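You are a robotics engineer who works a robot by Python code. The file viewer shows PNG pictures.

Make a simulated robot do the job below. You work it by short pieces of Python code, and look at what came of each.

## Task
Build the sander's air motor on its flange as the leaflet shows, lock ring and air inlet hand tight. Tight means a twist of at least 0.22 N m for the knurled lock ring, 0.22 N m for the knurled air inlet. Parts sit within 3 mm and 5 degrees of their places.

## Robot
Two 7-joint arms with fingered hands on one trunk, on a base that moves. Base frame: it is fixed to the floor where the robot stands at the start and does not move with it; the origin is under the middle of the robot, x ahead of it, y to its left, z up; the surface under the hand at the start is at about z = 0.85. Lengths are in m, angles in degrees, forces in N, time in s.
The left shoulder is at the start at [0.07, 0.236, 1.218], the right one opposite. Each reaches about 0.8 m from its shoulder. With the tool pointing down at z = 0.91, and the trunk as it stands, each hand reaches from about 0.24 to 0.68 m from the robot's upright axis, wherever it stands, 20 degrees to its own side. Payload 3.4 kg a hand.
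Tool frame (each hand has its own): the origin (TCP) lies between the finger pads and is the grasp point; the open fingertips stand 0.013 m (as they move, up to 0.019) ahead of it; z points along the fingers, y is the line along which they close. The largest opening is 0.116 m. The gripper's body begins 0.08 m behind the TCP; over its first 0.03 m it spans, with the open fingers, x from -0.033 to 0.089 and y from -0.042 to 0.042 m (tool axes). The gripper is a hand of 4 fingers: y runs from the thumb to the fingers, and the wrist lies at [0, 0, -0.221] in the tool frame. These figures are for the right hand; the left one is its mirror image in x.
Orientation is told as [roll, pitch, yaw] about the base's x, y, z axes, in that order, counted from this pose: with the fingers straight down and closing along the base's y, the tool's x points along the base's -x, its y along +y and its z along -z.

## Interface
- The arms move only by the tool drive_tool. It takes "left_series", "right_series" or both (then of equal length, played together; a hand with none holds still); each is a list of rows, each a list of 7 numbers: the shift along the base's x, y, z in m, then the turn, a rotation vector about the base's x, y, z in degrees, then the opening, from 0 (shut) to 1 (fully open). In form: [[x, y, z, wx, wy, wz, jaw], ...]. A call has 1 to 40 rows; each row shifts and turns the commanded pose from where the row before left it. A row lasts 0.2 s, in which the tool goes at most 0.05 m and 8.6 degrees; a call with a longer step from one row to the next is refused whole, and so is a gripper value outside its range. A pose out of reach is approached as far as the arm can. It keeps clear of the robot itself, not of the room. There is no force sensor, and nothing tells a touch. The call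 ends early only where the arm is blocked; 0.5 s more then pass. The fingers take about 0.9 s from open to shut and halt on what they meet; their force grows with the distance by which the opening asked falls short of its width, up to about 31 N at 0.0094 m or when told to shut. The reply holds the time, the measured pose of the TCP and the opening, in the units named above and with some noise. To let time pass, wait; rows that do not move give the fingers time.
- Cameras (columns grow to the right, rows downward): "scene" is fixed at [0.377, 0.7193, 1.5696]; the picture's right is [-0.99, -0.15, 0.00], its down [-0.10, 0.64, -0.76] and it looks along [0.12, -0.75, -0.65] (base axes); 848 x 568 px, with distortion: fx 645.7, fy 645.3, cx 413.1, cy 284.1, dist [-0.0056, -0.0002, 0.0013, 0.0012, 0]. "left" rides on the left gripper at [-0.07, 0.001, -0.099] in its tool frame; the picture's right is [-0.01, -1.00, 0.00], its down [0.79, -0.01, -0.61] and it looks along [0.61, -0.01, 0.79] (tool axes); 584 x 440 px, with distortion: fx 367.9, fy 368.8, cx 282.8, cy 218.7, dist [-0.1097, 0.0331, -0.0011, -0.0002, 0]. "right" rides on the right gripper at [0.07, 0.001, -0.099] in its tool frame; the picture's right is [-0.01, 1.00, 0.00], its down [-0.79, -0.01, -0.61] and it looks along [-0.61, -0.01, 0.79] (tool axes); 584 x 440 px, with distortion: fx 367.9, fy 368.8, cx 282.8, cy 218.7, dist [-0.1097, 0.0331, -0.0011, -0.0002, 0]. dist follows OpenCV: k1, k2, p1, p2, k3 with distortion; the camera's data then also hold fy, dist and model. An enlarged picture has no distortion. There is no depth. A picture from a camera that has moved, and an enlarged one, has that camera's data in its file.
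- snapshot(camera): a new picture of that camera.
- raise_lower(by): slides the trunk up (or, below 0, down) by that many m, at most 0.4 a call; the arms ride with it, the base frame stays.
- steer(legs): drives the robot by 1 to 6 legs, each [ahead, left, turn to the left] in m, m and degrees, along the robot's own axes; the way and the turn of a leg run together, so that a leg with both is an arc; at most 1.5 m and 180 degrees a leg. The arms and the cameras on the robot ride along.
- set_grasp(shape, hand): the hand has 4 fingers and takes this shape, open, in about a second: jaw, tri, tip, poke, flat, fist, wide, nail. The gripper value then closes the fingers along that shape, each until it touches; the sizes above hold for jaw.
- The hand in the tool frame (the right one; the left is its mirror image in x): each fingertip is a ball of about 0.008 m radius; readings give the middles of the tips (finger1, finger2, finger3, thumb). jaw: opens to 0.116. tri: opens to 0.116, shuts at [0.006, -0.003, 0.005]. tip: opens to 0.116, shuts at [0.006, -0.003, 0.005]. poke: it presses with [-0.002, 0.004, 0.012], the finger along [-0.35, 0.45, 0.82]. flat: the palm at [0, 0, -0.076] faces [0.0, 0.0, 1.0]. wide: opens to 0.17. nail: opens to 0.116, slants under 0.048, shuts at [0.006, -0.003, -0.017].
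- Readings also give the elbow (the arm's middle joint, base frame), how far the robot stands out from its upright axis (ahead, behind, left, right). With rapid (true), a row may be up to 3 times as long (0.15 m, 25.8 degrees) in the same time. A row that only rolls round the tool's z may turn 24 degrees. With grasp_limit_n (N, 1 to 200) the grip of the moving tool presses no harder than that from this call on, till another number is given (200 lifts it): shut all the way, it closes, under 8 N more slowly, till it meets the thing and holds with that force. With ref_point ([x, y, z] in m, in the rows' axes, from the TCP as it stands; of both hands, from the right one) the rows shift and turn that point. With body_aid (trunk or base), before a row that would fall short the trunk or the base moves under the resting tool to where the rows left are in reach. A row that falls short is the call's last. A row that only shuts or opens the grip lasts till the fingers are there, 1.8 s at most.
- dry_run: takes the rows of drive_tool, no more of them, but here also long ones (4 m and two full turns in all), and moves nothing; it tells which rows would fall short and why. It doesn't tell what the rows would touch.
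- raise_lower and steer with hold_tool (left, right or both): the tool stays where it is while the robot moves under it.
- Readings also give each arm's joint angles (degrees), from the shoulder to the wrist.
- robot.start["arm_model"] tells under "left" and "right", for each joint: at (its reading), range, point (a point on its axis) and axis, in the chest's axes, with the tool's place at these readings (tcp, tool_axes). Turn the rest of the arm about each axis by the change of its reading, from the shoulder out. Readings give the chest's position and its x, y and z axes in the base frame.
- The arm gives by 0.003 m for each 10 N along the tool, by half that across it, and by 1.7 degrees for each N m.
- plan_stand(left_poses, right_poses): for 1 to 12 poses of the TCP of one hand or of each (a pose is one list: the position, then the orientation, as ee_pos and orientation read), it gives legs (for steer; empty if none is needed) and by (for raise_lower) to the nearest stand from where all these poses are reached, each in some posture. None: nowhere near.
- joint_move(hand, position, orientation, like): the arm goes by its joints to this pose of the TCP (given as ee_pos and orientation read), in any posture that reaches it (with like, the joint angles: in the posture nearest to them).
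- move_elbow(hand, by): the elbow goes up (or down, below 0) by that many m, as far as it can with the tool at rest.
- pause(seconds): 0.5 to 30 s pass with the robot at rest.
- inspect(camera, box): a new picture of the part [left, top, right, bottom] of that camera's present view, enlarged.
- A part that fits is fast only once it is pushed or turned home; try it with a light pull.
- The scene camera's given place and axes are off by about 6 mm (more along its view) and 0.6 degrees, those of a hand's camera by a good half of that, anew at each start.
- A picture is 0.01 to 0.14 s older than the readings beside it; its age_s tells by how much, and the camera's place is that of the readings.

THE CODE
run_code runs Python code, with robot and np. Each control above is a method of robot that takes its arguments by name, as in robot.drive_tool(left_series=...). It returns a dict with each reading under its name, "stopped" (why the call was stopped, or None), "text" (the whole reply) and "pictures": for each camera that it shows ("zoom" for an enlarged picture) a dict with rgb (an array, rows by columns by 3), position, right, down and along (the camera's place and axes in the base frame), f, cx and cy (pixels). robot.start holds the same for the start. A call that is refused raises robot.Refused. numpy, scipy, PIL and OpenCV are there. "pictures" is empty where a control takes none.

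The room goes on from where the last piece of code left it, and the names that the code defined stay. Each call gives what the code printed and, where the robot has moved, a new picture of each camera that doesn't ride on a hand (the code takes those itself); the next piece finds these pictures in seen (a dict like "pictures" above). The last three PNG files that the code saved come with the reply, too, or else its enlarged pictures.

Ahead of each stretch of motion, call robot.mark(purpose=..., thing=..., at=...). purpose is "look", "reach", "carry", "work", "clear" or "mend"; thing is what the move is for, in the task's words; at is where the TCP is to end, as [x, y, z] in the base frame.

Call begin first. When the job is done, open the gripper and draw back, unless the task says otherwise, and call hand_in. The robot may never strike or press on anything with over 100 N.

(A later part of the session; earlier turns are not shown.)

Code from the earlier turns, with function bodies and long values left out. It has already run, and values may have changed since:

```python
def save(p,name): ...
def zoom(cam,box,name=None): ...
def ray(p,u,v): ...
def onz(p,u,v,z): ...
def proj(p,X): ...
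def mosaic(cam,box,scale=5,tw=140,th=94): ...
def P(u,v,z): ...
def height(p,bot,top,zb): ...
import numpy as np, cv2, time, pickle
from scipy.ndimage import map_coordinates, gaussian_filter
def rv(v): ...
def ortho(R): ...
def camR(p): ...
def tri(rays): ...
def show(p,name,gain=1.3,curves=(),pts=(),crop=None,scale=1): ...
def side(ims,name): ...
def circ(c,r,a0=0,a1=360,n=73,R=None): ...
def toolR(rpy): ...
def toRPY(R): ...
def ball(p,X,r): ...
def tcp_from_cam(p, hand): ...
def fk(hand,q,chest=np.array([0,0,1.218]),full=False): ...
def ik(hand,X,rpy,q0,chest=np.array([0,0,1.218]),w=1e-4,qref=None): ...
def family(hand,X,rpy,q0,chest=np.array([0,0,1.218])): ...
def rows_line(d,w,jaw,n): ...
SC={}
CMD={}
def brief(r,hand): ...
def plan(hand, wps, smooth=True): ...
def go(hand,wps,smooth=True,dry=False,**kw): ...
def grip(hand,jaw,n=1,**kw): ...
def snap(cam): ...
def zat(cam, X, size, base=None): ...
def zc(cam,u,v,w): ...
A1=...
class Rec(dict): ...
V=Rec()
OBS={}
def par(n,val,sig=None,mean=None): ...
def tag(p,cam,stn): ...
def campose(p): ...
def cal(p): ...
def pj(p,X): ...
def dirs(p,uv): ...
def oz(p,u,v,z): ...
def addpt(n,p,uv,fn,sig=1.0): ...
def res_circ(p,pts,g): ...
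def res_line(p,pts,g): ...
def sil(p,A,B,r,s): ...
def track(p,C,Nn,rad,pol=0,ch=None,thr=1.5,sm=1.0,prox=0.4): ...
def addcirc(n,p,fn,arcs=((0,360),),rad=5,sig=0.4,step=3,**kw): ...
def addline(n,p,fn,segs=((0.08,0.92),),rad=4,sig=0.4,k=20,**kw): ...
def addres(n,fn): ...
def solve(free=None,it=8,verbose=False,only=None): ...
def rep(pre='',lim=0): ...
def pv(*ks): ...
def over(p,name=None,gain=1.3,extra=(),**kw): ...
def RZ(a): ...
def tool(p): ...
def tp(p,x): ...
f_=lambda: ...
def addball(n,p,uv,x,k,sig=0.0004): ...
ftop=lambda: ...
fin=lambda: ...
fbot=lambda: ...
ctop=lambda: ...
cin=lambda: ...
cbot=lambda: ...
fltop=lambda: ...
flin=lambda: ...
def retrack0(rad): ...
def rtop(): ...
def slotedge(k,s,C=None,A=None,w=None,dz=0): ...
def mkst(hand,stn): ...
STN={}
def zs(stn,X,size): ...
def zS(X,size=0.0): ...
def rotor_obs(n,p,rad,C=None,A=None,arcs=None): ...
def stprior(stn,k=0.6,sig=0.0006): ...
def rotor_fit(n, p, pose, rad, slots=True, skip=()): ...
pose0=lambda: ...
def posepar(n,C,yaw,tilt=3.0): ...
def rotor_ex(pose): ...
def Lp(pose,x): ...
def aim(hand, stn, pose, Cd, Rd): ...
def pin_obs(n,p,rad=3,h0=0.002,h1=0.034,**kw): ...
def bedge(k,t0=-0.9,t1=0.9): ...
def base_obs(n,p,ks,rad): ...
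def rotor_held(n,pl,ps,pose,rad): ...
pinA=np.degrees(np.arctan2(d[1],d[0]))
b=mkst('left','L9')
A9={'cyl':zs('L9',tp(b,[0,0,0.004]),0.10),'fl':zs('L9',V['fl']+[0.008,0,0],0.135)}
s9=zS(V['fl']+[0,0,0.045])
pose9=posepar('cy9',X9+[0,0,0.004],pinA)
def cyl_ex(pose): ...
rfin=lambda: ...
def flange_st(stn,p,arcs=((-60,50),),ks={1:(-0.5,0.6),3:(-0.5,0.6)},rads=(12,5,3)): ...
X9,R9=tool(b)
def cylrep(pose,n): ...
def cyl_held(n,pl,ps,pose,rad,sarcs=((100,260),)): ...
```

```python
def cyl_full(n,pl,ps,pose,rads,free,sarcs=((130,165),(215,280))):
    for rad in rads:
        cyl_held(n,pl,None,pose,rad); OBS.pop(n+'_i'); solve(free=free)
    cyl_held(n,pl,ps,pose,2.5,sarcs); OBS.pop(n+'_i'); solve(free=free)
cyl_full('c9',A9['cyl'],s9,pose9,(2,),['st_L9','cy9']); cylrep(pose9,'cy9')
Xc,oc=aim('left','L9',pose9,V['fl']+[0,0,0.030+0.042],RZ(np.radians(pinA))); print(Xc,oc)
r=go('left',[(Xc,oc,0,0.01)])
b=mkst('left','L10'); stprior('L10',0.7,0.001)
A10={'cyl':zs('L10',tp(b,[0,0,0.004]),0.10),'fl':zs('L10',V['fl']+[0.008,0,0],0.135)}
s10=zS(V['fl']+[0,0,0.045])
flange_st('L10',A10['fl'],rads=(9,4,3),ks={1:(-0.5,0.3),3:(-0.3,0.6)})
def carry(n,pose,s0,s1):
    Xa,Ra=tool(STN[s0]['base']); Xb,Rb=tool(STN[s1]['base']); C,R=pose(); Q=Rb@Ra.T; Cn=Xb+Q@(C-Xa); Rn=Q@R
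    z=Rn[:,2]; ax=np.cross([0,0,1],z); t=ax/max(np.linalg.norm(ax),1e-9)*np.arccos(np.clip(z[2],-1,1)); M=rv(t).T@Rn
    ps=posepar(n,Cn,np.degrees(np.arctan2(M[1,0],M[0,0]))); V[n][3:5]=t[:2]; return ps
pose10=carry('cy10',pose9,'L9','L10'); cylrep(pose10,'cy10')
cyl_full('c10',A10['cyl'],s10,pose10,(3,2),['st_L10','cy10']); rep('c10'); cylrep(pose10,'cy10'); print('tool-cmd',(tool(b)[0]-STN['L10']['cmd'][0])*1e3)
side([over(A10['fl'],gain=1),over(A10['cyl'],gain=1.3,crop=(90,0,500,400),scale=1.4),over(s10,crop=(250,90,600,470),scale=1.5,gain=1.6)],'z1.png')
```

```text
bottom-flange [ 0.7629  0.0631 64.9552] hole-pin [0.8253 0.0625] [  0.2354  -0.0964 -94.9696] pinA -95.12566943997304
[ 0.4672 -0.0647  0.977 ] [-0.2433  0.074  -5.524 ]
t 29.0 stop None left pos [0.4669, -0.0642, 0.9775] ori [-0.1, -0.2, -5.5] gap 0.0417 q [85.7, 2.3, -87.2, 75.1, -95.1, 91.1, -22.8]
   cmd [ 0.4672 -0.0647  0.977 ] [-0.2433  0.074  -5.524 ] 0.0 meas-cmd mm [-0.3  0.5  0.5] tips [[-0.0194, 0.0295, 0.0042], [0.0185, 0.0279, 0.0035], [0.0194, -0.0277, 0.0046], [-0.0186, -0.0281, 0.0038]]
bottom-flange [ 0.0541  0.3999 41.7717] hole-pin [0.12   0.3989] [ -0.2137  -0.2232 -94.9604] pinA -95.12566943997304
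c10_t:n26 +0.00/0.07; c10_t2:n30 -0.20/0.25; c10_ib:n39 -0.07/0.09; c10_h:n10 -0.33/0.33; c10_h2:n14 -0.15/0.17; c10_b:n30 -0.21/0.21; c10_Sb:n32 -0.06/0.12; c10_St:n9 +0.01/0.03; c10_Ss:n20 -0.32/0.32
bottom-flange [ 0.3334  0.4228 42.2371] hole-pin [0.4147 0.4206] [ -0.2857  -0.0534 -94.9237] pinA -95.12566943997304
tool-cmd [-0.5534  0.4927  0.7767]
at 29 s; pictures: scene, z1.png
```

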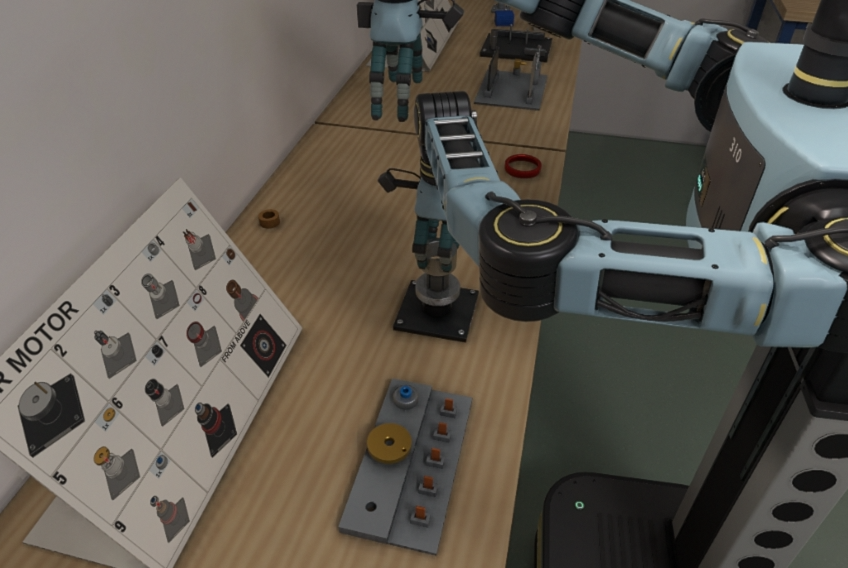

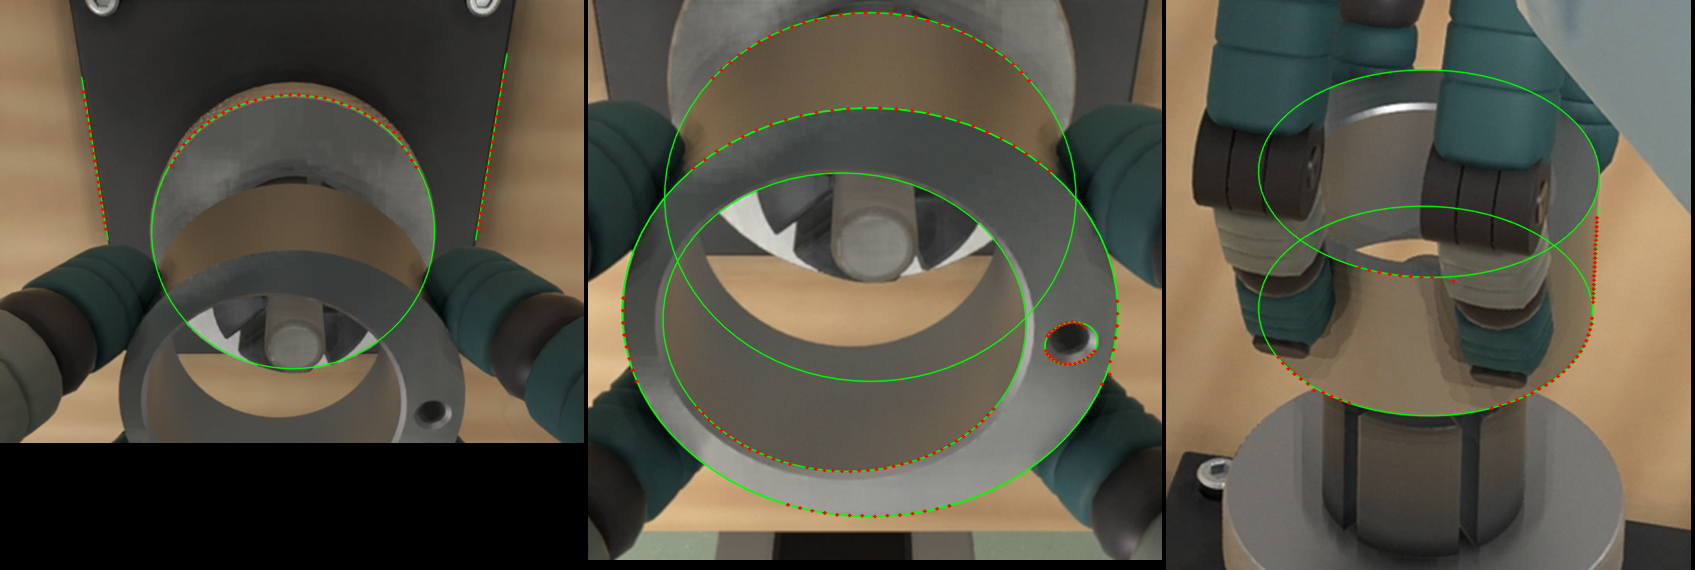

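```python
Xc,oc=aim('left','L10',pose10,V['fl']+[0,0,0.030+0.024],RZ(np.radians(pinA))); print(Xc,oc)
r=go('left',[(Xc+[0,0,0.016],oc,0,0.003),(Xc,oc,0,0.004)])
b=mkst('left','L11'); stprior('L11',0.7,0.001)
A11={'cyl':zs('L11',tp(b,[0,0,0.004]),0.10),'fl':zs('L11',V['fl']+[0.008,0,0],0.135)}
s11=zS(V['fl']+[0,0,0.035])
flange_st('L11',A11['fl'],rads=(9,4,3),ks={1:(-0.3,0.3),3:(-0.2,0.6)})
pose11=carry('cy11',pose10,'L10','L11'); cylrep(pose11,'cy11')
cyl_full('c11',A11['cyl'],s11,pose11,(4,2),['st_L11','cy11']); rep('c11'); cylrep(pose11,'cy11'); print('tool-cmd',(tool(b)[0]-STN['L11']['cmd'][0])*1e3)
side([over(A11['cyl'],gain=1.3,crop=(90,0,500,400),scale=1.2),over(s11,crop=(250,90,600,470),scale=1.3,gain=1.6)],'z1.png')
```

```text
[ 0.4669 -0.0653  0.9588] [ 0.0359  0.1546 -5.7255]
t 31.1 stop None left pos [0.467, -0.0653, 0.9578] ori [-0.1, 0.0, -5.8] gap 0.0414 q [84.1, 2.0, -88.6, 74.5, -96.2, 89.4, -23.4]
   cmd [ 0.4669 -0.0653  0.9588] [ 0.0359  0.1546 -5.7255] 0.0 meas-cmd mm [ 0.1 -0.  -1. ] tips [[-0.0194, 0.0295, 0.0042], [0.0185, 0.0279, 0.0035], [0.0194, -0.0277, 0.0046], [-0.0186, -0.0281, 0.0038]]
bottom-flange [-0.2332 -0.438  22.868 ] hole-pin [-0.3479 -0.4227] [ -0.1666  -0.0452 -95.3973] pinA -95.12566943997304
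c11_t:n26 +0.01/0.05; c11_t2:n30 -0.22/0.26; c11_h:n10 -0.17/0.24; c11_h2:n14 -0.15/0.19; c11_b:n30 -0.18/0.18; c11_Sb:n32 -0.08/0.11; c11_St:n10 +0.07/0.10; c11_Ss:n20 -0.47/0.47
bottom-flange [-0.07   -0.3843 23.1198] hole-pin [-0.1977 -0.3677] [ -0.1819   0.0577 -95.429 ] pinA -95.12566943997304
tool-cmd [-0.5983  0.2118 -0.063 ]
at 31 s; pictures: scene, z1.png
```

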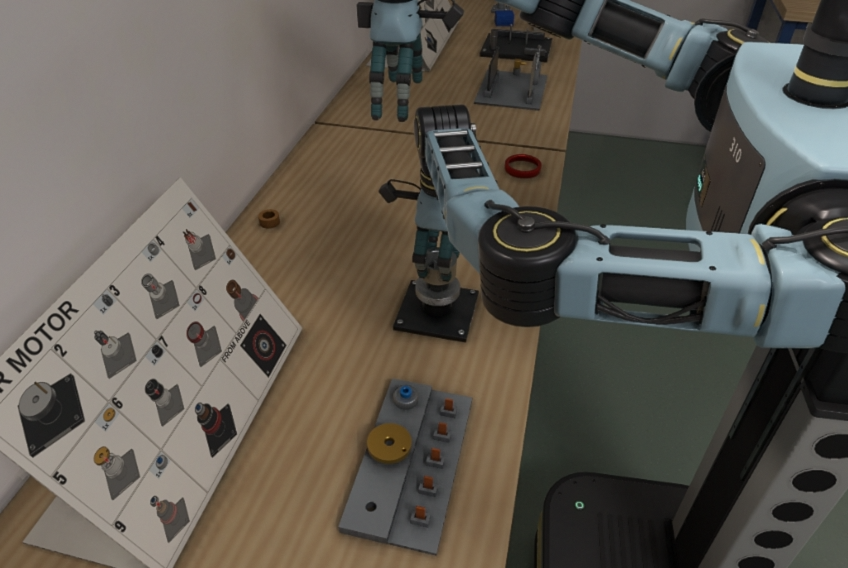

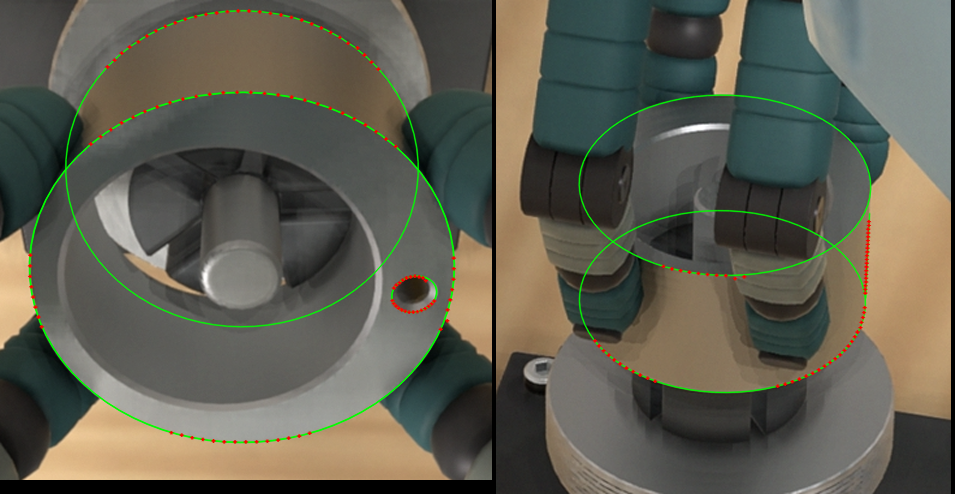

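```python
Xc=CMD['left'][0]+[0,0.0002,-0.0232]
r=go('left',[(Xc,None,0,0.006)])
b=mkst('left','L12'); stprior('L12',0.7,0.001)
A12={'cyl':zs('L12',tp(b,[0,0,0.004]),0.10),'fl':zs('L12',V['fl']+[0.008,0,0],0.15)}
s12=zS(V['fl']+[0,0,0.025])
flange_st('L12',A12['fl'],rads=(9,4,3),ks={1:(-0.3,0.1),3:(0.1,0.6)},arcs=((-45,35),))
pose12=carry('cy12',pose11,'L11','L12')
cyl_full('c12',A12['cyl'],s12,pose12,(4,2),['st_L12','cy12']); cylrep(pose12,'cy12')
gapz=(Lp(pose12,[0,0,-0.03])-V['fl'])[2]
if gapz<0.0012:
    robot.mark(purpose='clear',thing='cylinder',at=list(Xc+[0,0,0.05]))
    r=go('left',[(Xc,None,0.56,0.01),(Xc+[0,0,0.001],None,0.56,0.002),(Xc+[0,0,0.05],None,0.7,0.025)])
    b=mkst('left','L13'); stprior('L13',0.7,0.001)
    A13={'ro':zs('L13',V['fl']+[0,0,0.033],0.075),'fl':zs('L13',V['fl']+[0.008,0,0],0.135)}
    s13=zS(V['fl']+[0,0,0.025])
    side([show(A13['fl'],None,1),over(A13['ro'],gain=1.2,extra=rotor_ex(rfin)[4:]),over(s13,crop=(250,120,600,470),scale=1.6,gain=1.6)],'z1.png')
```

```text
t 32.9 stop None left pos [0.4652, -0.0652, 0.9349] ori [0.0, 0.1, -5.8] gap 0.0416 q [82.0, 1.6, -90.3, 73.5, -97.6, 87.2, -23.8]
   cmd [ 0.4669 -0.0651  0.9356] [ 0.0359  0.1546 -5.7255] 0.0 meas-cmd mm [-1.7 -0.1 -0.7] tips [[-0.0194, 0.0295, 0.0042], [0.0185, 0.0279, 0.0035], [0.0194, -0.0277, 0.0046], [-0.0186, -0.0281, 0.0038]]
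bottom-flange [-0.3743 -0.1938  0.0954] hole-pin [-0.4369 -0.1834] [ -0.0533  -0.0006 -95.2716] pinA -95.12566943997304
t 35.2 stop None left pos [0.4656, -0.0652, 0.9855] ori [-0.1, 0.0, -5.8] gap 0.0807 q [86.6, 2.1, -86.8, 74.7, -94.2, 91.9, -23.3]
   cmd [ 0.4669 -0.0651  0.9856] [ 0.0359  0.1546 -5.7255] 0.7 meas-cmd mm [-1.3 -0.1 -0.1] tips [[-0.0195, 0.048, 0.0055], [0.0184, 0.0479, 0.005], [0.0189, -0.0476, 0.0049], [-0.0199, -0.0488, 0.0051]]
at 35 s; pictures: scene, z1.png
```

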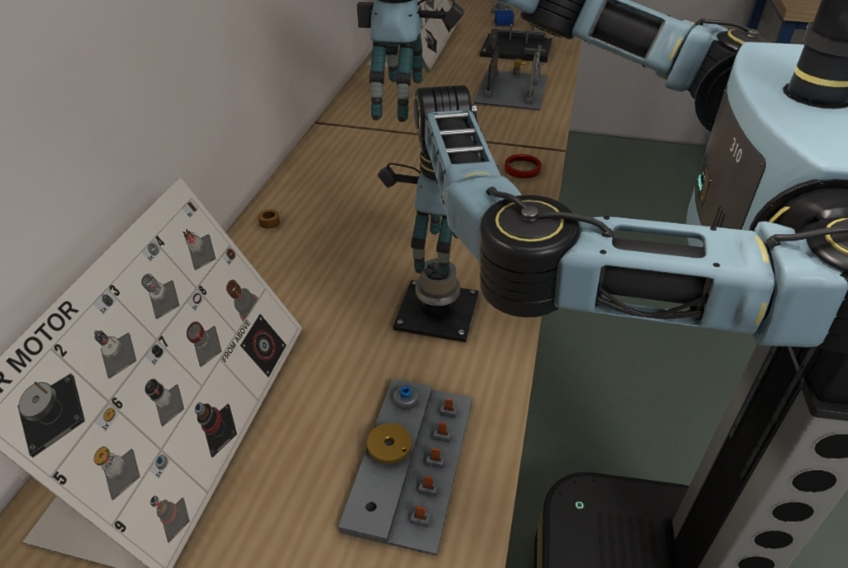

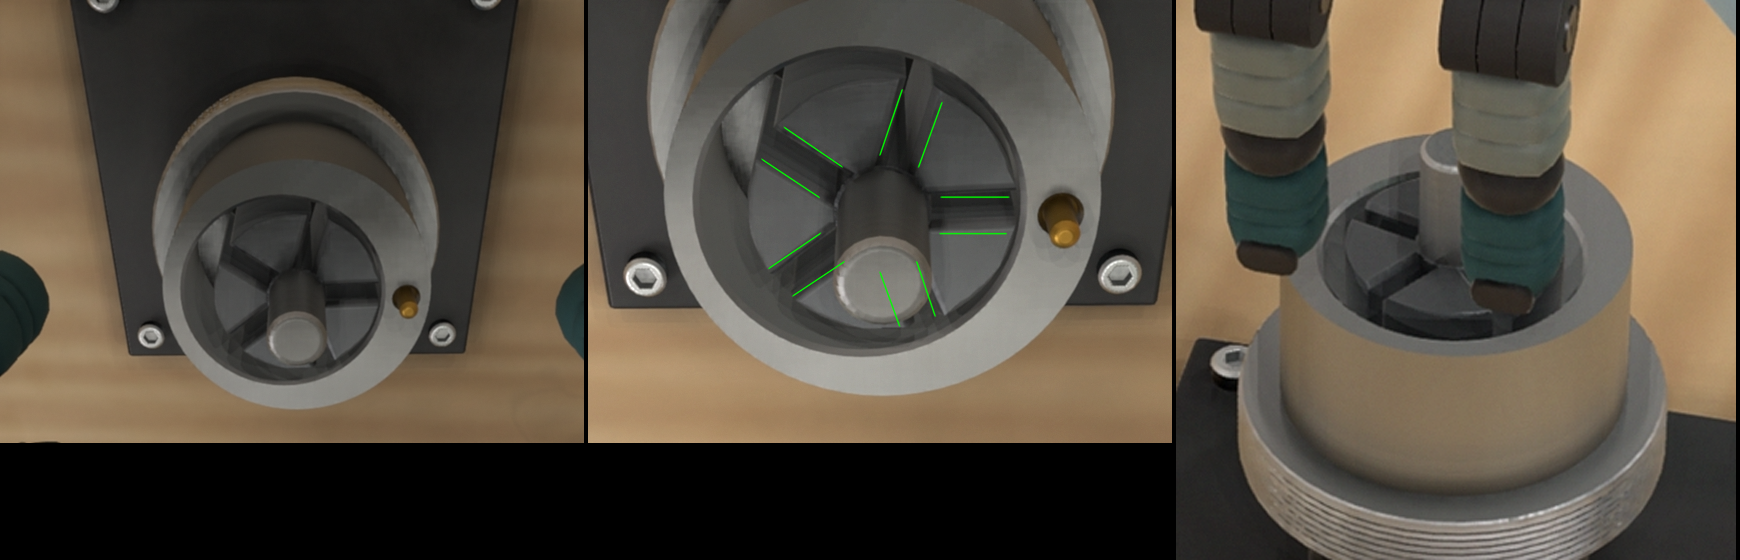

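```python
flange_st('L13',A13['fl'],rads=(9,4,3),ks={1:(-0.7,0.9),3:(-0.9,0.6)},arcs=((-55,45),))
base_obs('bs_L13_',A13['fl'],{2:(0.6,0.95)},3); addline('bs_L13_2b',A13['fl'],lambda:bedge(2,-0.95,-0.6),rad=3,thr=3)
poseC=posepar('cyF',V['fl']+[-0.0002,-0.0002,0.030],pinA,tilt=0.05); poseR=posepar('roF',V['fl']+[0,0,0.030],pinA,tilt=0.3)
def cyl_seated(n,p,rad,arcs=((0,360),),inner=True):
    F=lambda x,r:(lambda:(Lp(poseC,x),r,poseC()[1]))
    addcirc(n+'_t',p,F([0,0,0],0.0290),rad=rad,arcs=arcs)
    if inner: addcirc(n+'_i',p,F([-0.003,0,0],0.0222),rad=rad,arcs=arcs,pol=1)
fr=['st_L13','cyF','roF']
for rad in(5,3,2):
    cyl_seated('cF_L13',A13['ro'],rad,arcs=((130,410),)); cyl_seated('cF_L13f',A13['fl'],2,inner=False)
    addcirc('cF_S_t',s13,lambda:(Lp(poseC,[0,0,0]),0.029),arcs=((150,240),(275,320),(15,50)),rad=3,pol=1,ch=(1,0,-1.2))
    addcirc('cF_h',A13['ro'],lambda:(Lp(poseC,[0.0238,0,0]),0.00307),rad=min(rad,3),step=10,arcs=((0,180),),pol=1)
    rotor_fit('rF_L13',A13['ro'],poseR,min(rad,4),skip=(4,)); OBS.pop('rF_L13_topf',None); OBS.pop('rF_L13_a0',None)
    solve(free=fr)
addpt('pintop_L13',A13['ro'],(1065-588,236),lambda:np.r_[V['pin'],V['fl'][2]+V['pinh'][0]],1); addpt('pintop_S',SC['flange2'],(200+320/1.3,80+40/1.3),lambda:np.r_[V['pin'],V['fl'][2]+V['pinh'][0]],1)
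t0=time.time(); solve(); print(time.time()-t0)
rep('cF');rep('rF'); print((V['cyF'][:3]-V['fl'])*1e3,np.degrees(V['cyF'][3:]),(V['roF'][:3]-V['fl'])*1e3,np.degrees(V['roF'][3:])); pv('fl','pinh','m_left','m_scene','v1','v2','v3','v4','v5','vz')
side([over(A13['ro'],gain=1.6,crop=(50,0,540,420),scale=2),over(s13,crop=(250,120,600,470),scale=1.6,gain=1.6)],'z1.png')
```

```text
9.664084911346436
cF_L13_t:n93 -0.18/0.21; cF_L13_i:n93 +0.21/0.21; cF_L13f_t:n118 -0.09/0.15; cF_S_t:n51 +0.26/0.26; cF_h:n17 +0.07/0.08
rF_L13_sil-1:n20 -0.16/0.23; rF_L13_sil1:n20 +0.02/0.09; rF_L13_top:n20 -0.02/0.08; rF_L13_s01:n10 -1.28/1.28; rF_L13_a1:n11 -0.64/0.73; rF_L13_s11:n10 +0.99/0.99; rF_L13_a2:n10 +0.38/0.71; rF_L13_s2-1:n9 -0.51/1.32; rF_L13_a3:n11 +0.23/0.27; rF_L13_s3-1:n10 +0.51/0.87
[-0.2533 -0.225  29.9998] [ -0.0005  -0.0091 -95.1093] [-0.1992 -0.198  29.59  ] [  0.0538  -0.1149 -95.0323]
fl [468.28 -65.07 910.07] +- [0.46 0.36 0.56]
pinh [36.84] +- [0.24]
m_left [-0.22  1.47 -2.01  1.09  3.05 -2.87] +- [0.26 0.4  0.49 0.88 1.06 1.22]
m_scene [  1.77  -7.57 -11.9    3.15  -9.3    2.02] +- [1.04 0.81 0.7  0.74 1.08 1.  ]
v1 [423.81 144.73] +- [0.56 0.69]
v2 [427.78 187.5 ] +- [0.51 0.53]
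v3 [431.23 229.31] +- [0.52 0.51]
v4 [434.73 271.41] +- [0.54 0.48]
v5 [438.11 313.28] +- [0.56 0.47]
vz [884.2] +- [0.71]
at 35 s; pictures: z1.png
```

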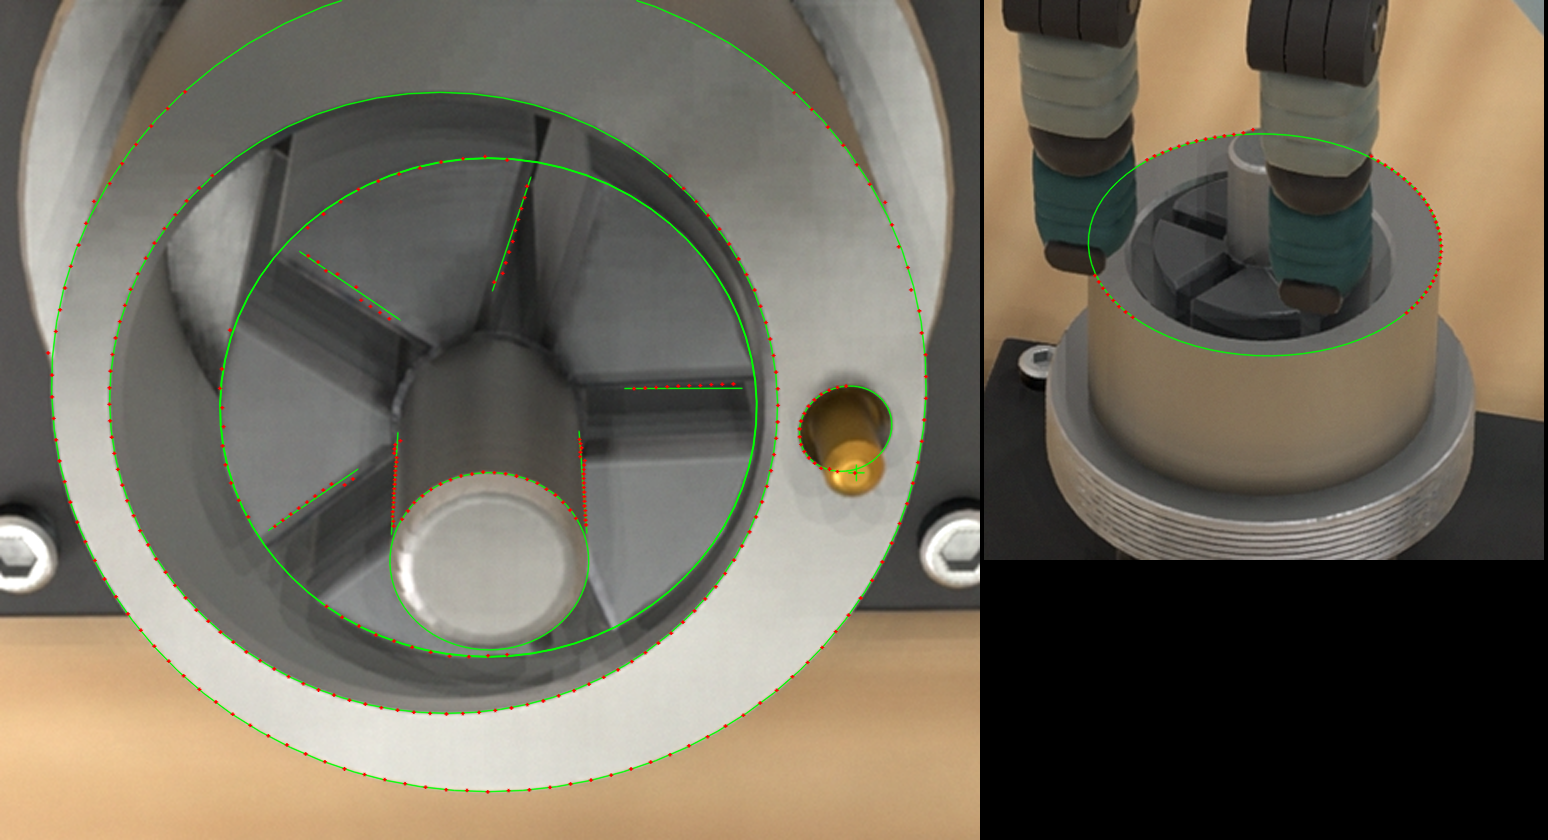

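```python
robot.mark(purpose='reach',thing='vane 1',at=[*V['v1'],0.885])
r=robot.set_grasp(shape='tip',hand='left'); CMD['left'][2]=1.0; brief(r,'left')
vA=np.degrees(np.arctan2(*(V['v5']-V['v2'])[::-1]))-90; print('tray yaw',vA)
def tcp_for(pinch,yaw,off=(-0.006,-0.003,0.005)): return np.array(pinch,float)-toolR([0,0,yaw])@np.array(off)
g=tcp_for([*V['v1'],0.915],vA)
r=go('left',[(g+[0.01,-0.05,0.05],vA,0.4,0.04),(g,vA,0.2,0.03)])
b=mkst('left','L14'); stprior('L14',0.7,0.001)
A14={'v':zs('L14',np.r_[V['v1'],0.885],0.075)}
s14=zS(np.r_[V['v1'],0.895])
side([show(b,None,1),over(A14['v'],gain=1,extra=[circ(np.r_[V['v1'],V['vz']],0.001)]),over(s14,crop=(100,0,750,572),gain=1.3)],'z1.png')
```

```text
t 36.1 stop None left pos [0.4655, -0.0652, 0.9855] ori [0.0, 0.1, -5.8] gap 0.1146 q [86.6, 2.0, -86.8, 74.7, -94.2, 91.9, -23.3]
   cmd [ 0.4669 -0.0651  0.9856] [ 0.0359  0.1546 -5.7255] 1.0 meas-cmd mm [-1.4 -0.1 -0.1] tips [[-0.0179, 0.065, 0.0044], [0.0183, 0.0644, 0.0047], [0.0192, -0.0653, 0.0045], [-0.0189, -0.0659, 0.0041]]
tray yaw -4.696881376361233
t 39.3 stop None left pos [0.419, 0.1492, 0.919] ori [0.2, 0.2, -4.9] gap 0.0229 q [78.7, 46.9, -90.6, 114.0, -100.7, 85.2, -27.3]
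   cmd [0.4181 0.1482 0.92  ] [ 0.      0.     -4.6969] 0.2 meas-cmd mm [ 0.9  1.  -1. ] tips [[-0.0188, 0.0198, 0.0043], [0.0187, 0.0184, 0.0037], [0.0181, -0.0194, 0.0042], [-0.0193, -0.0199, 0.0059]]
at 39 s; pictures: scene, z1.png
```

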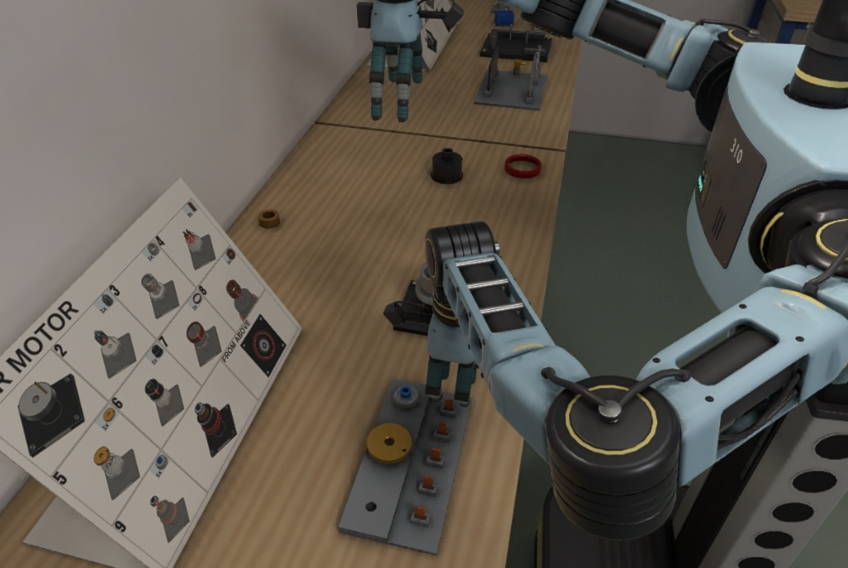

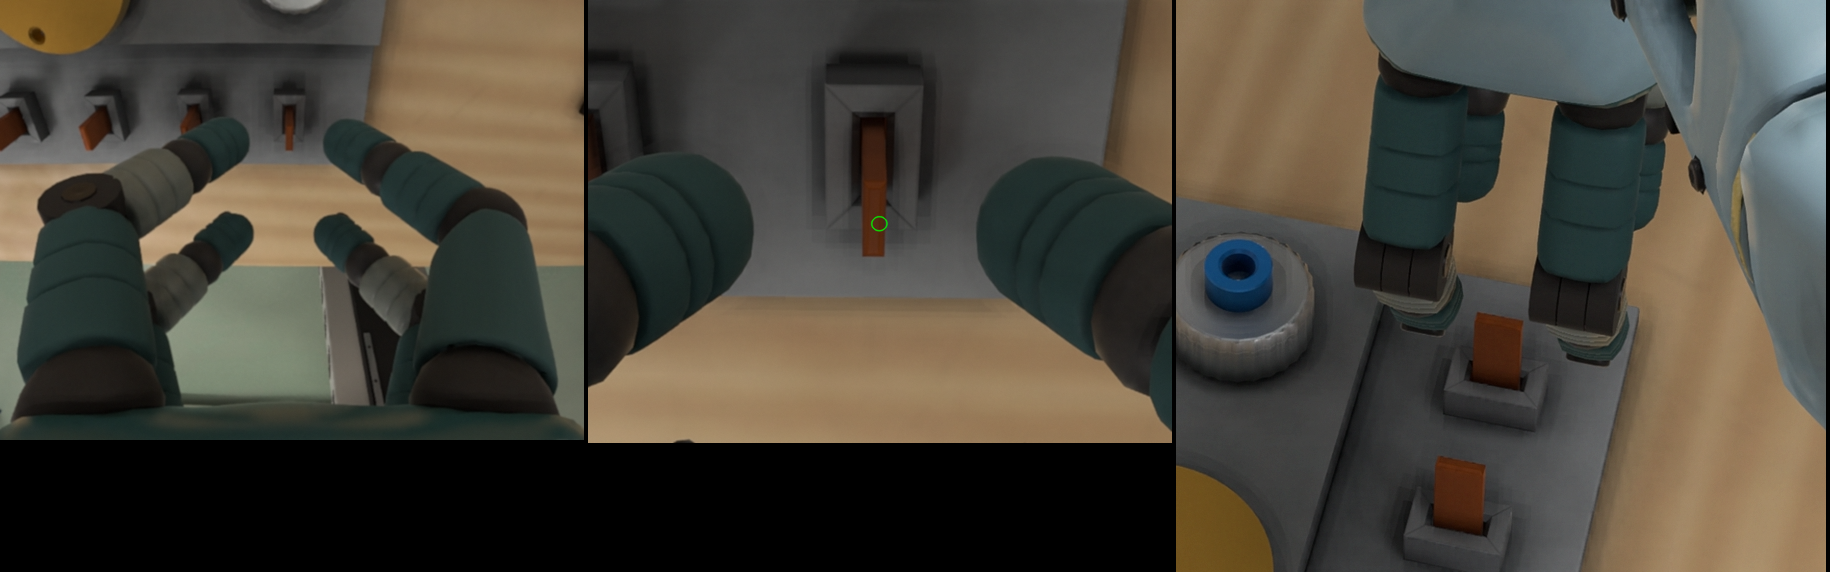

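```python
lib5=r'''
from scipy.spatial import ConvexHull
SG=np.array([[i,j,k] for i in(-1,1) for j in(-1,1) for k in(0,1)])
def vcorner(pose,i,H=None):
    w,t,h=V['vd']; C,R=pose(); return C+R@np.array([SG[i,0]*w/2,SG[i,1]*t/2,-SG[i,2]*h])
VED=[(i,j) for i in range(8) for j in range(i+1,8) if (SG[i]!=SG[j]).sum()==1]
def vane_ex(pose): return [np.array([vcorner(pose,i),vcorner(pose,j)]) for i,j in VED]
def colat(p,q):
    if ('_sm',1.0) not in p: p[('_sm',1.0)]=gaussian_filter(p['rgb'].astype(np.float32),(1,1,0))
    im=p[('_sm',1.0)]; return np.stack([map_coordinates(im[...,c],[q[:,1],q[:,0]],order=1,mode='nearest') for c in range(3)],-1)
def vane_obs(n,p,pose,rad,zmin=-1,sig=0.6,inner=True):
    for k in [k for k in OBS if k.startswith(n+'_')]: OBS.pop(k)
    X=np.array([vcorner(pose,i) for i in range(8)]); U=pj(p,X); hv=list(ConvexHull(U).vertices); cen=U.mean(0); hull=set()
    for i,j in zip(hv,hv[1:]+hv[:1]):
        if (min(i,j),max(i,j)) not in VED: continue
        hull.add((min(i,j),max(i,j)))
        Lpx=np.linalg.norm(U[i]-U[j])
        if Lpx<8: continue
        m=min(0.3,max(4/Lpx,0.0006/np.linalg.norm(X[i]-X[j]))); t=np.linspace(m,1-m,int(np.clip(Lpx/3,4,40))); Q=X[i]+t[:,None]*(X[j]-X[i]); Q=Q[Q[:,2]>zmin]
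        if len(Q)<3: continue
        d=(U[j]-U[i])/Lpx; nn=np.array([-d[1],d[0]]); nn*=np.sign(nn@(U[i]-cen))
        pts=track(p,pj(p,Q),np.tile(nn,(len(Q),1)),rad,pol=-1,ch=(1,-1.55,0),thr=1.2,prox=0.2)
        if len(pts)<3: continue
        ci=colat(p,pts-2.5*nn); ok=ci[:,0]>1.5*ci[:,1]
        for dd in(3,6):
            co=colat(p,pts+dd*nn); ok&=(co[:,1]<1.12*co[:,0]+1)&(co[:,0]<1.65*co[:,1])
        pts=pts[ok]
        if len(pts)<3: continue
        fn=lambda i=i,j=j:(vcorner(pose,i),vcorner(pose,j))
        OBS[f'{n}_{i}{j}']=dict(p=p,kind='line',pts=pts,fn=fn,res=lambda fn=fn,pts=pts:res_line(p,pts,fn()),w=1/sig*min(1,np.sqrt(4/len(pts))))
    if inner:
        o,_=campose(p); C,R=pose(); v=R.T@(o-C)
        for (i,j),vis in(((0,2),v[0]<-0.02),((4,6),v[0]>0.02)):
            if vis and (i,j) not in hull and p['cam']!='scene':
                addline(f'{n}_in{i}{j}',p,lambda i=i,j=j:(vcorner(pose,i),vcorner(pose,j)),segs=((0.25,0.75),),k=6,rad=rad,sig=1.5,thr=1.5)
'''
open('lib.py','a').write(lib5); exec(lib5)
par('vd',[0.011,0.003,0.0292],[0.001,0.0005,0.001])
VP={i:posepar(f'vp{i}',np.r_[V[f'v{i}'],V['vz']],vA,tilt=1.0) for i in range(1,6)}
for k in [k for k in OBS if k.startswith('p_v')]: OBS.pop(k)
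A14['c']=zs('L14',V['tc1'],0.05)
addpt('p_tc1_L14',A14['v'],(1095-588,297),lambda:V['tc1'],6); OBS.pop('p_tc1_L14')
V['st_L14'][:3]=[-0.0006,-0.0008,0.0005]
views={1:[('S',SC['v1']),('L14',A14['v'])],2:[('S',SC['v1']),('L1',A1['v23'])],3:[('S',SC['v2']),('L1',A1['v23'])],4:[('S',SC['v3']),('L1',A1['v45'])],5:[('S',SC['v3']),('L1',A1['v45'])]}
fr=['st_L14','vd']+[f'vp{i}' for i in range(1,6)]
for rad in(6,3,2):
    for i,vs in views.items():
        for n,p in vs: vane_obs(f'v{i}{n}',p,VP[i],rad,zmin=0.870 if n=='S' else 0.866)
    solve(free=fr)
rep('v',0.5); pv('vd','st_L14')
for i in range(1,6): print(i,V[f'vp{i}'][:3]*1e3,np.degrees(V[f'vp{i}'][3:]))
side([over(A14['v'],gain=1.3,crop=(200,40,380,300),scale=2.3),over(A1['v23'],crop=(50,130,500,360),scale=1.8),over(SC['v1'],crop=(330,120,520,420),scale=2,gain=1.4)],'z1.png')
```

```text
v2S_40:n16 +1.29/1.29; v2L1_40:n23 -0.71/0.71; v2L1_in46:n6 -1.21/1.21; v3S_40:n16 +0.84/0.84; v3L1_in46:n6 -1.33/1.33; v4S_40:n17 +0.73/0.73; v4L1_in46:n6 -1.58/1.58; v5L1_in46:n6 -0.80/0.80
vd [10.87  2.89 29.2 ] +- [0.04 0.05 1.  ]
st_L14 [0.01 0.03 0.57 0.05 0.01 0.05] +- [0.56 0.79 0.88 1.39 1.39 1.4 ]
1 [423.7619 145.358  883.4019] [-0.3994 -0.46   -6.4866]
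2 [427.2689 187.1169 883.4527] [ 0.4091 -0.9457 -4.7881]
3 [430.8196 229.3234 883.471 ] [ 0.1504 -0.9341 -5.0236]
4 [434.3884 271.4595 883.4736] [-0.0418 -0.9105 -5.2056]
5 [437.9736 313.6756 883.5903] [ 0.0211 -0.8922 -3.5191]
at 39 s; pictures: z1.png
```

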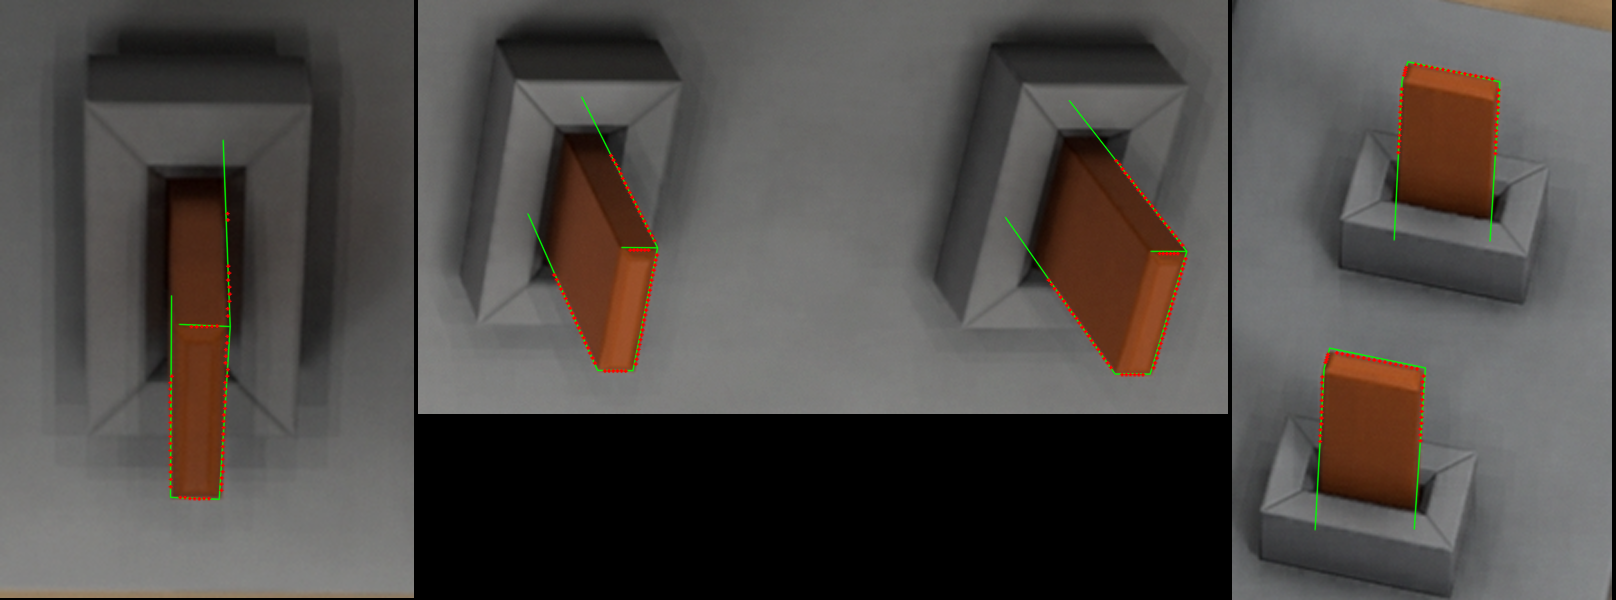

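```python
lib6=r'''
def vverts(pose):
    w,t,h=V['vd']; c=V['vc'][0]; C,R=pose()
    q=np.array([[i*(w/2-a),j*(t/2-a),z] for a,z in((c,0),(0,-c),(0,-h+c),(c,-h)) for i,j in((-1,-1),(1,-1),(1,1),(-1,1))]); return C+q@R.T
def vhull(p,pose):
    X=vverts(pose); U=pj(p,X); hv=cv2.convexHull((U-U.mean(0)).astype(np.float32),returnPoints=False)[:,0]; A=U[hv];B=np.roll(A,-1,0); d=B-A; Ln=np.linalg.norm(d,axis=1)
    nn=np.c_[d[:,1],-d[:,0]]/np.maximum(Ln,1e-9)[:,None]; nn*=np.sign(((A-U.mean(0))*nn).sum(1))[:,None]; return X[hv],np.roll(X[hv],-1,0),A,B,nn,Ln
def vres(p,pts,pose):
    _,_,A,B,nn,Ln=vhull(p,pose); k=Ln>0.05; return (pts@nn[k].T-(A[k]*nn[k]).sum(1)).max(1)
def vane_obs(n,p,pose,rad,zmin=-1,sig=0.5,inner=True):
    for k in [k for k in OBS if k.startswith(n+'_')]: OBS.pop(k)
    XA,XB,A,B,NN,Ln=vhull(p,pose); allp=[]
    for xa,xb,nn,L_ in zip(XA,XB,NN,Ln):
        if L_<7: continue
        m=min(0.3,2.5/L_); t=np.linspace(m,1-m,int(np.clip(L_/2.5,4,24))); Q=xa+t[:,None]*(xb-xa); Q=Q[Q[:,2]>zmin]
        if len(Q)<2: continue
        pts=track(p,pj(p,Q),np.tile(nn,(len(Q),1)),rad,pol=-1,ch=(1,-1.55,0),thr=1.0,prox=0.2)
        if len(pts)<2: continue
        ci=colat(p,pts-2.5*nn); ok=ci[:,0]>1.5*ci[:,1]
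        for dd in(3,6):
            co=colat(p,pts+dd*nn); ok&=(co[:,1]<1.15*co[:,0]+1)&(co[:,0]<1.65*co[:,1])
        allp.append(pts[ok])
    pts=np.vstack(allp) if allp else np.zeros((0,2))
    if len(pts)>=3:
        OBS[n+'_h']=dict(p=p,kind='hull',pts=pts,fn=lambda:vhull(p,pose)[0],res=lambda:vres(p,pts,pose),w=1/sig*min(1,np.sqrt(24/len(pts))))
    if inner and p['cam']!='scene':
        o,_=campose(p); C,R=pose(); v=R.T@(o-C); i,j=(5,6) if v[0]>0 else (4,7)
        addline(n+'_in',p,lambda:vverts(pose)[[i,j]],segs=((0.25,0.75),),k=6,rad=min(rad,3),sig=1.5,thr=1.5)
def vane_ex(pose):
    X=vverts(pose); return [X[[4,5,6,7,4]],X[[8,9,10,11,8]]]+[X[[i,i+4]] for i in range(4,8)]
def over(p,name=None,gain=1.3,extra=(),**kw):
    cs=[pj(p,e) for e in extra];ps=[]
    for o in OBS.values():
        if o['p'] is p:
            g=o['fn'](); ps.append(o['pts'])
            if o['kind']=='circ': cs.append(pj(p,circ(g[0],g[1],R=g[2] if len(g)>2 else None)))
            elif o['kind']=='line': cs.append(pj(p,np.array([g[0],g[1]])))
            elif o['kind']=='hull': cs.append(pj(p,np.vstack([g,g[:1]])))
            else: u=pj(p,g)[0]; cs+= [np.array([u-[4,0],u+[4,0]]),np.array([u-[0,4],u+[0,4]])]
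    return show(p,name,gain,curves=cs,pts=ps,**kw)
def cropat(p,X,w,h):
    u=pj(p,X)[0]; return (u[0]-w/2,u[1]-h/2,u[0]+w/2,u[1]+h/2)
'''
open('lib.py','a').write(lib6); exec(lib6)
src=open('lib.py').read(); s0=src[src.index('def solve('):src.index('def rep(')].replace("in('circ','line')","in('circ','line','hull')"); open('lib.py','a').write(s0); exec(s0)
par('vc',0.0005,0.0002)
for rad in(4,3,2):
    for i,vs in views.items():
        for n,p in vs: vane_obs(f'v{i}{n}',p,VP[i],rad,zmin=0.870 if n=='S' else 0.866)
    solve(free=fr+['vc'])
rep('v',0.0); pv('vd','vc','st_L14')
for i in range(1,6): print(i,V[f'vp{i}'][:3]*1e3,np.degrees(V[f'vp{i}'][3:]))
side([over(A14['v'],gain=1.3,crop=(200,40,380,300),scale=2.3),over(A1['v23'],crop=(50,130,500,360),scale=1.8),over(SC['v1'],crop=(330,120,520,420),scale=2,gain=1.4)],'z1.png')
```

```text
v1S_h:n44 -0.04/0.07; v1L14_h:n58 +0.00/0.20; v1L14_in:n6 -0.22/0.22; v2S_h:n47 -0.24/0.32; v2L1_h:n62 -0.01/0.07; v2L1_in:n6 -0.95/0.95; v3S_h:n46 -0.15/0.18; v3L1_h:n62 +0.34/0.37; v4S_h:n47 -0.02/0.06; v4L1_h:n61 +0.09/0.15; v5S_h:n48 +0.00/0.19; v5L1_h:n62 +0.01/0.21; v5L1_in:n6 -2.21/2.21
vd [10.79  3.03 29.2 ] +- [0.03 0.03 1.  ]
vc [0.5] +- [0.2]
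st_L14 [ 0.08  0.02  0.61  0.06 -0.01  0.07] +- [0.53 0.77 0.87 1.39 1.39 1.39]
1 [423.8141 145.4373 883.9248] [-0.4742 -0.1104 -5.213 ]
2 [427.3628 187.2012 884.2096] [ 0.0056 -0.4804 -4.4233]
3 [430.9084 229.216  883.5115] [ 0.627  -0.5344 -4.5709]
4 [434.5266 271.4224 883.5639] [ 0.1119 -0.1984 -4.6807]
5 [438.0382 313.6074 883.7452] [ 0.3496 -0.605  -4.1889]
at 39 s; pictures: z1.png
```

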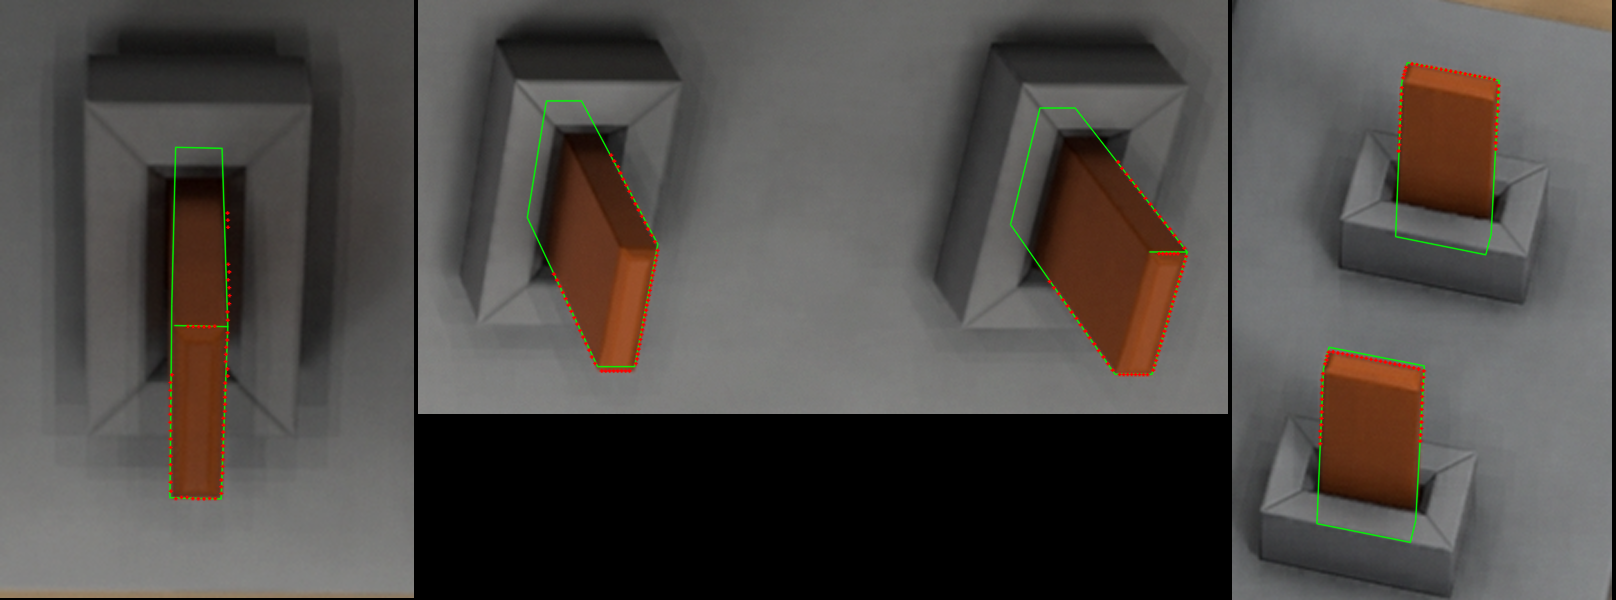

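```python
off=tool(b)[0]-STN['L14']['cmd'][0]; print('true-cmd',off*1e3)
PO=(-0.019,0,0.0045)
def pick_pose(i,outward,off):
    C,R=VP[i](); return tcp_for(C+R@[outward*0.001,0,-0.0045],vA,PO)-off
g=pick_pose(1,1,off); print(g)
r=go('left',[(g+[0,0,0.018],vA,0.13,0.015),(g,vA,0.13,0.01)])
r=grip('left',0.0,grasp_limit_n=8)
b=mkst('left','L15'); stprior('L15',0.7,0.001)
A15={'v':zs('L15',np.r_[V['v1'],0.875],0.05)}
s15=zS(np.r_[V['v1'],0.885])
side([show(b,None,1),over(A15['v'],gain=1.2,extra=vane_ex(VP[1])),over(s15,crop=(250,80,650,480),gain=1.3,extra=vane_ex(VP[1]),scale=1.4)],'z1.png')
```

```text
true-cmd [ 0.3702 -0.0726 -0.3162]
[0.4055 0.1469 0.8842]
t 40.9 stop None left pos [0.4041, 0.1464, 0.8848] ori [0.2, 0.3, -4.9] gap 0.0156 q [75.0, 46.9, -93.2, 114.8, -105.4, 81.7, -25.6]
   cmd [0.4055 0.1469 0.8842] [ 0.      0.     -4.6969] 0.13 meas-cmd mm [-1.4 -0.5  0.6] tips [[-0.0187, 0.0152, 0.005], [0.0197, 0.0144, 0.0045], [0.0192, -0.0152, 0.0045], [-0.0188, -0.015, 0.0038]]
t 42.4 stop None left pos [0.404, 0.1466, 0.8846] ori [0.2, 0.2, -4.9] gap 0.0 q [74.9, 46.9, -93.2, 114.8, -105.5, 81.7, -25.6]
   cmd [0.4055 0.1469 0.8842] [ 0.      0.     -4.6969] 0.0 meas-cmd mm [-1.5 -0.3  0.4] tips [[-0.0197, 0.0064, 0.0052], [0.0184, 0.0056, 0.004], [0.0189, -0.0051, 0.0037], [-0.0187, -0.0075, 0.0048]]
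at 42 s; pictures: scene, z1.png
```

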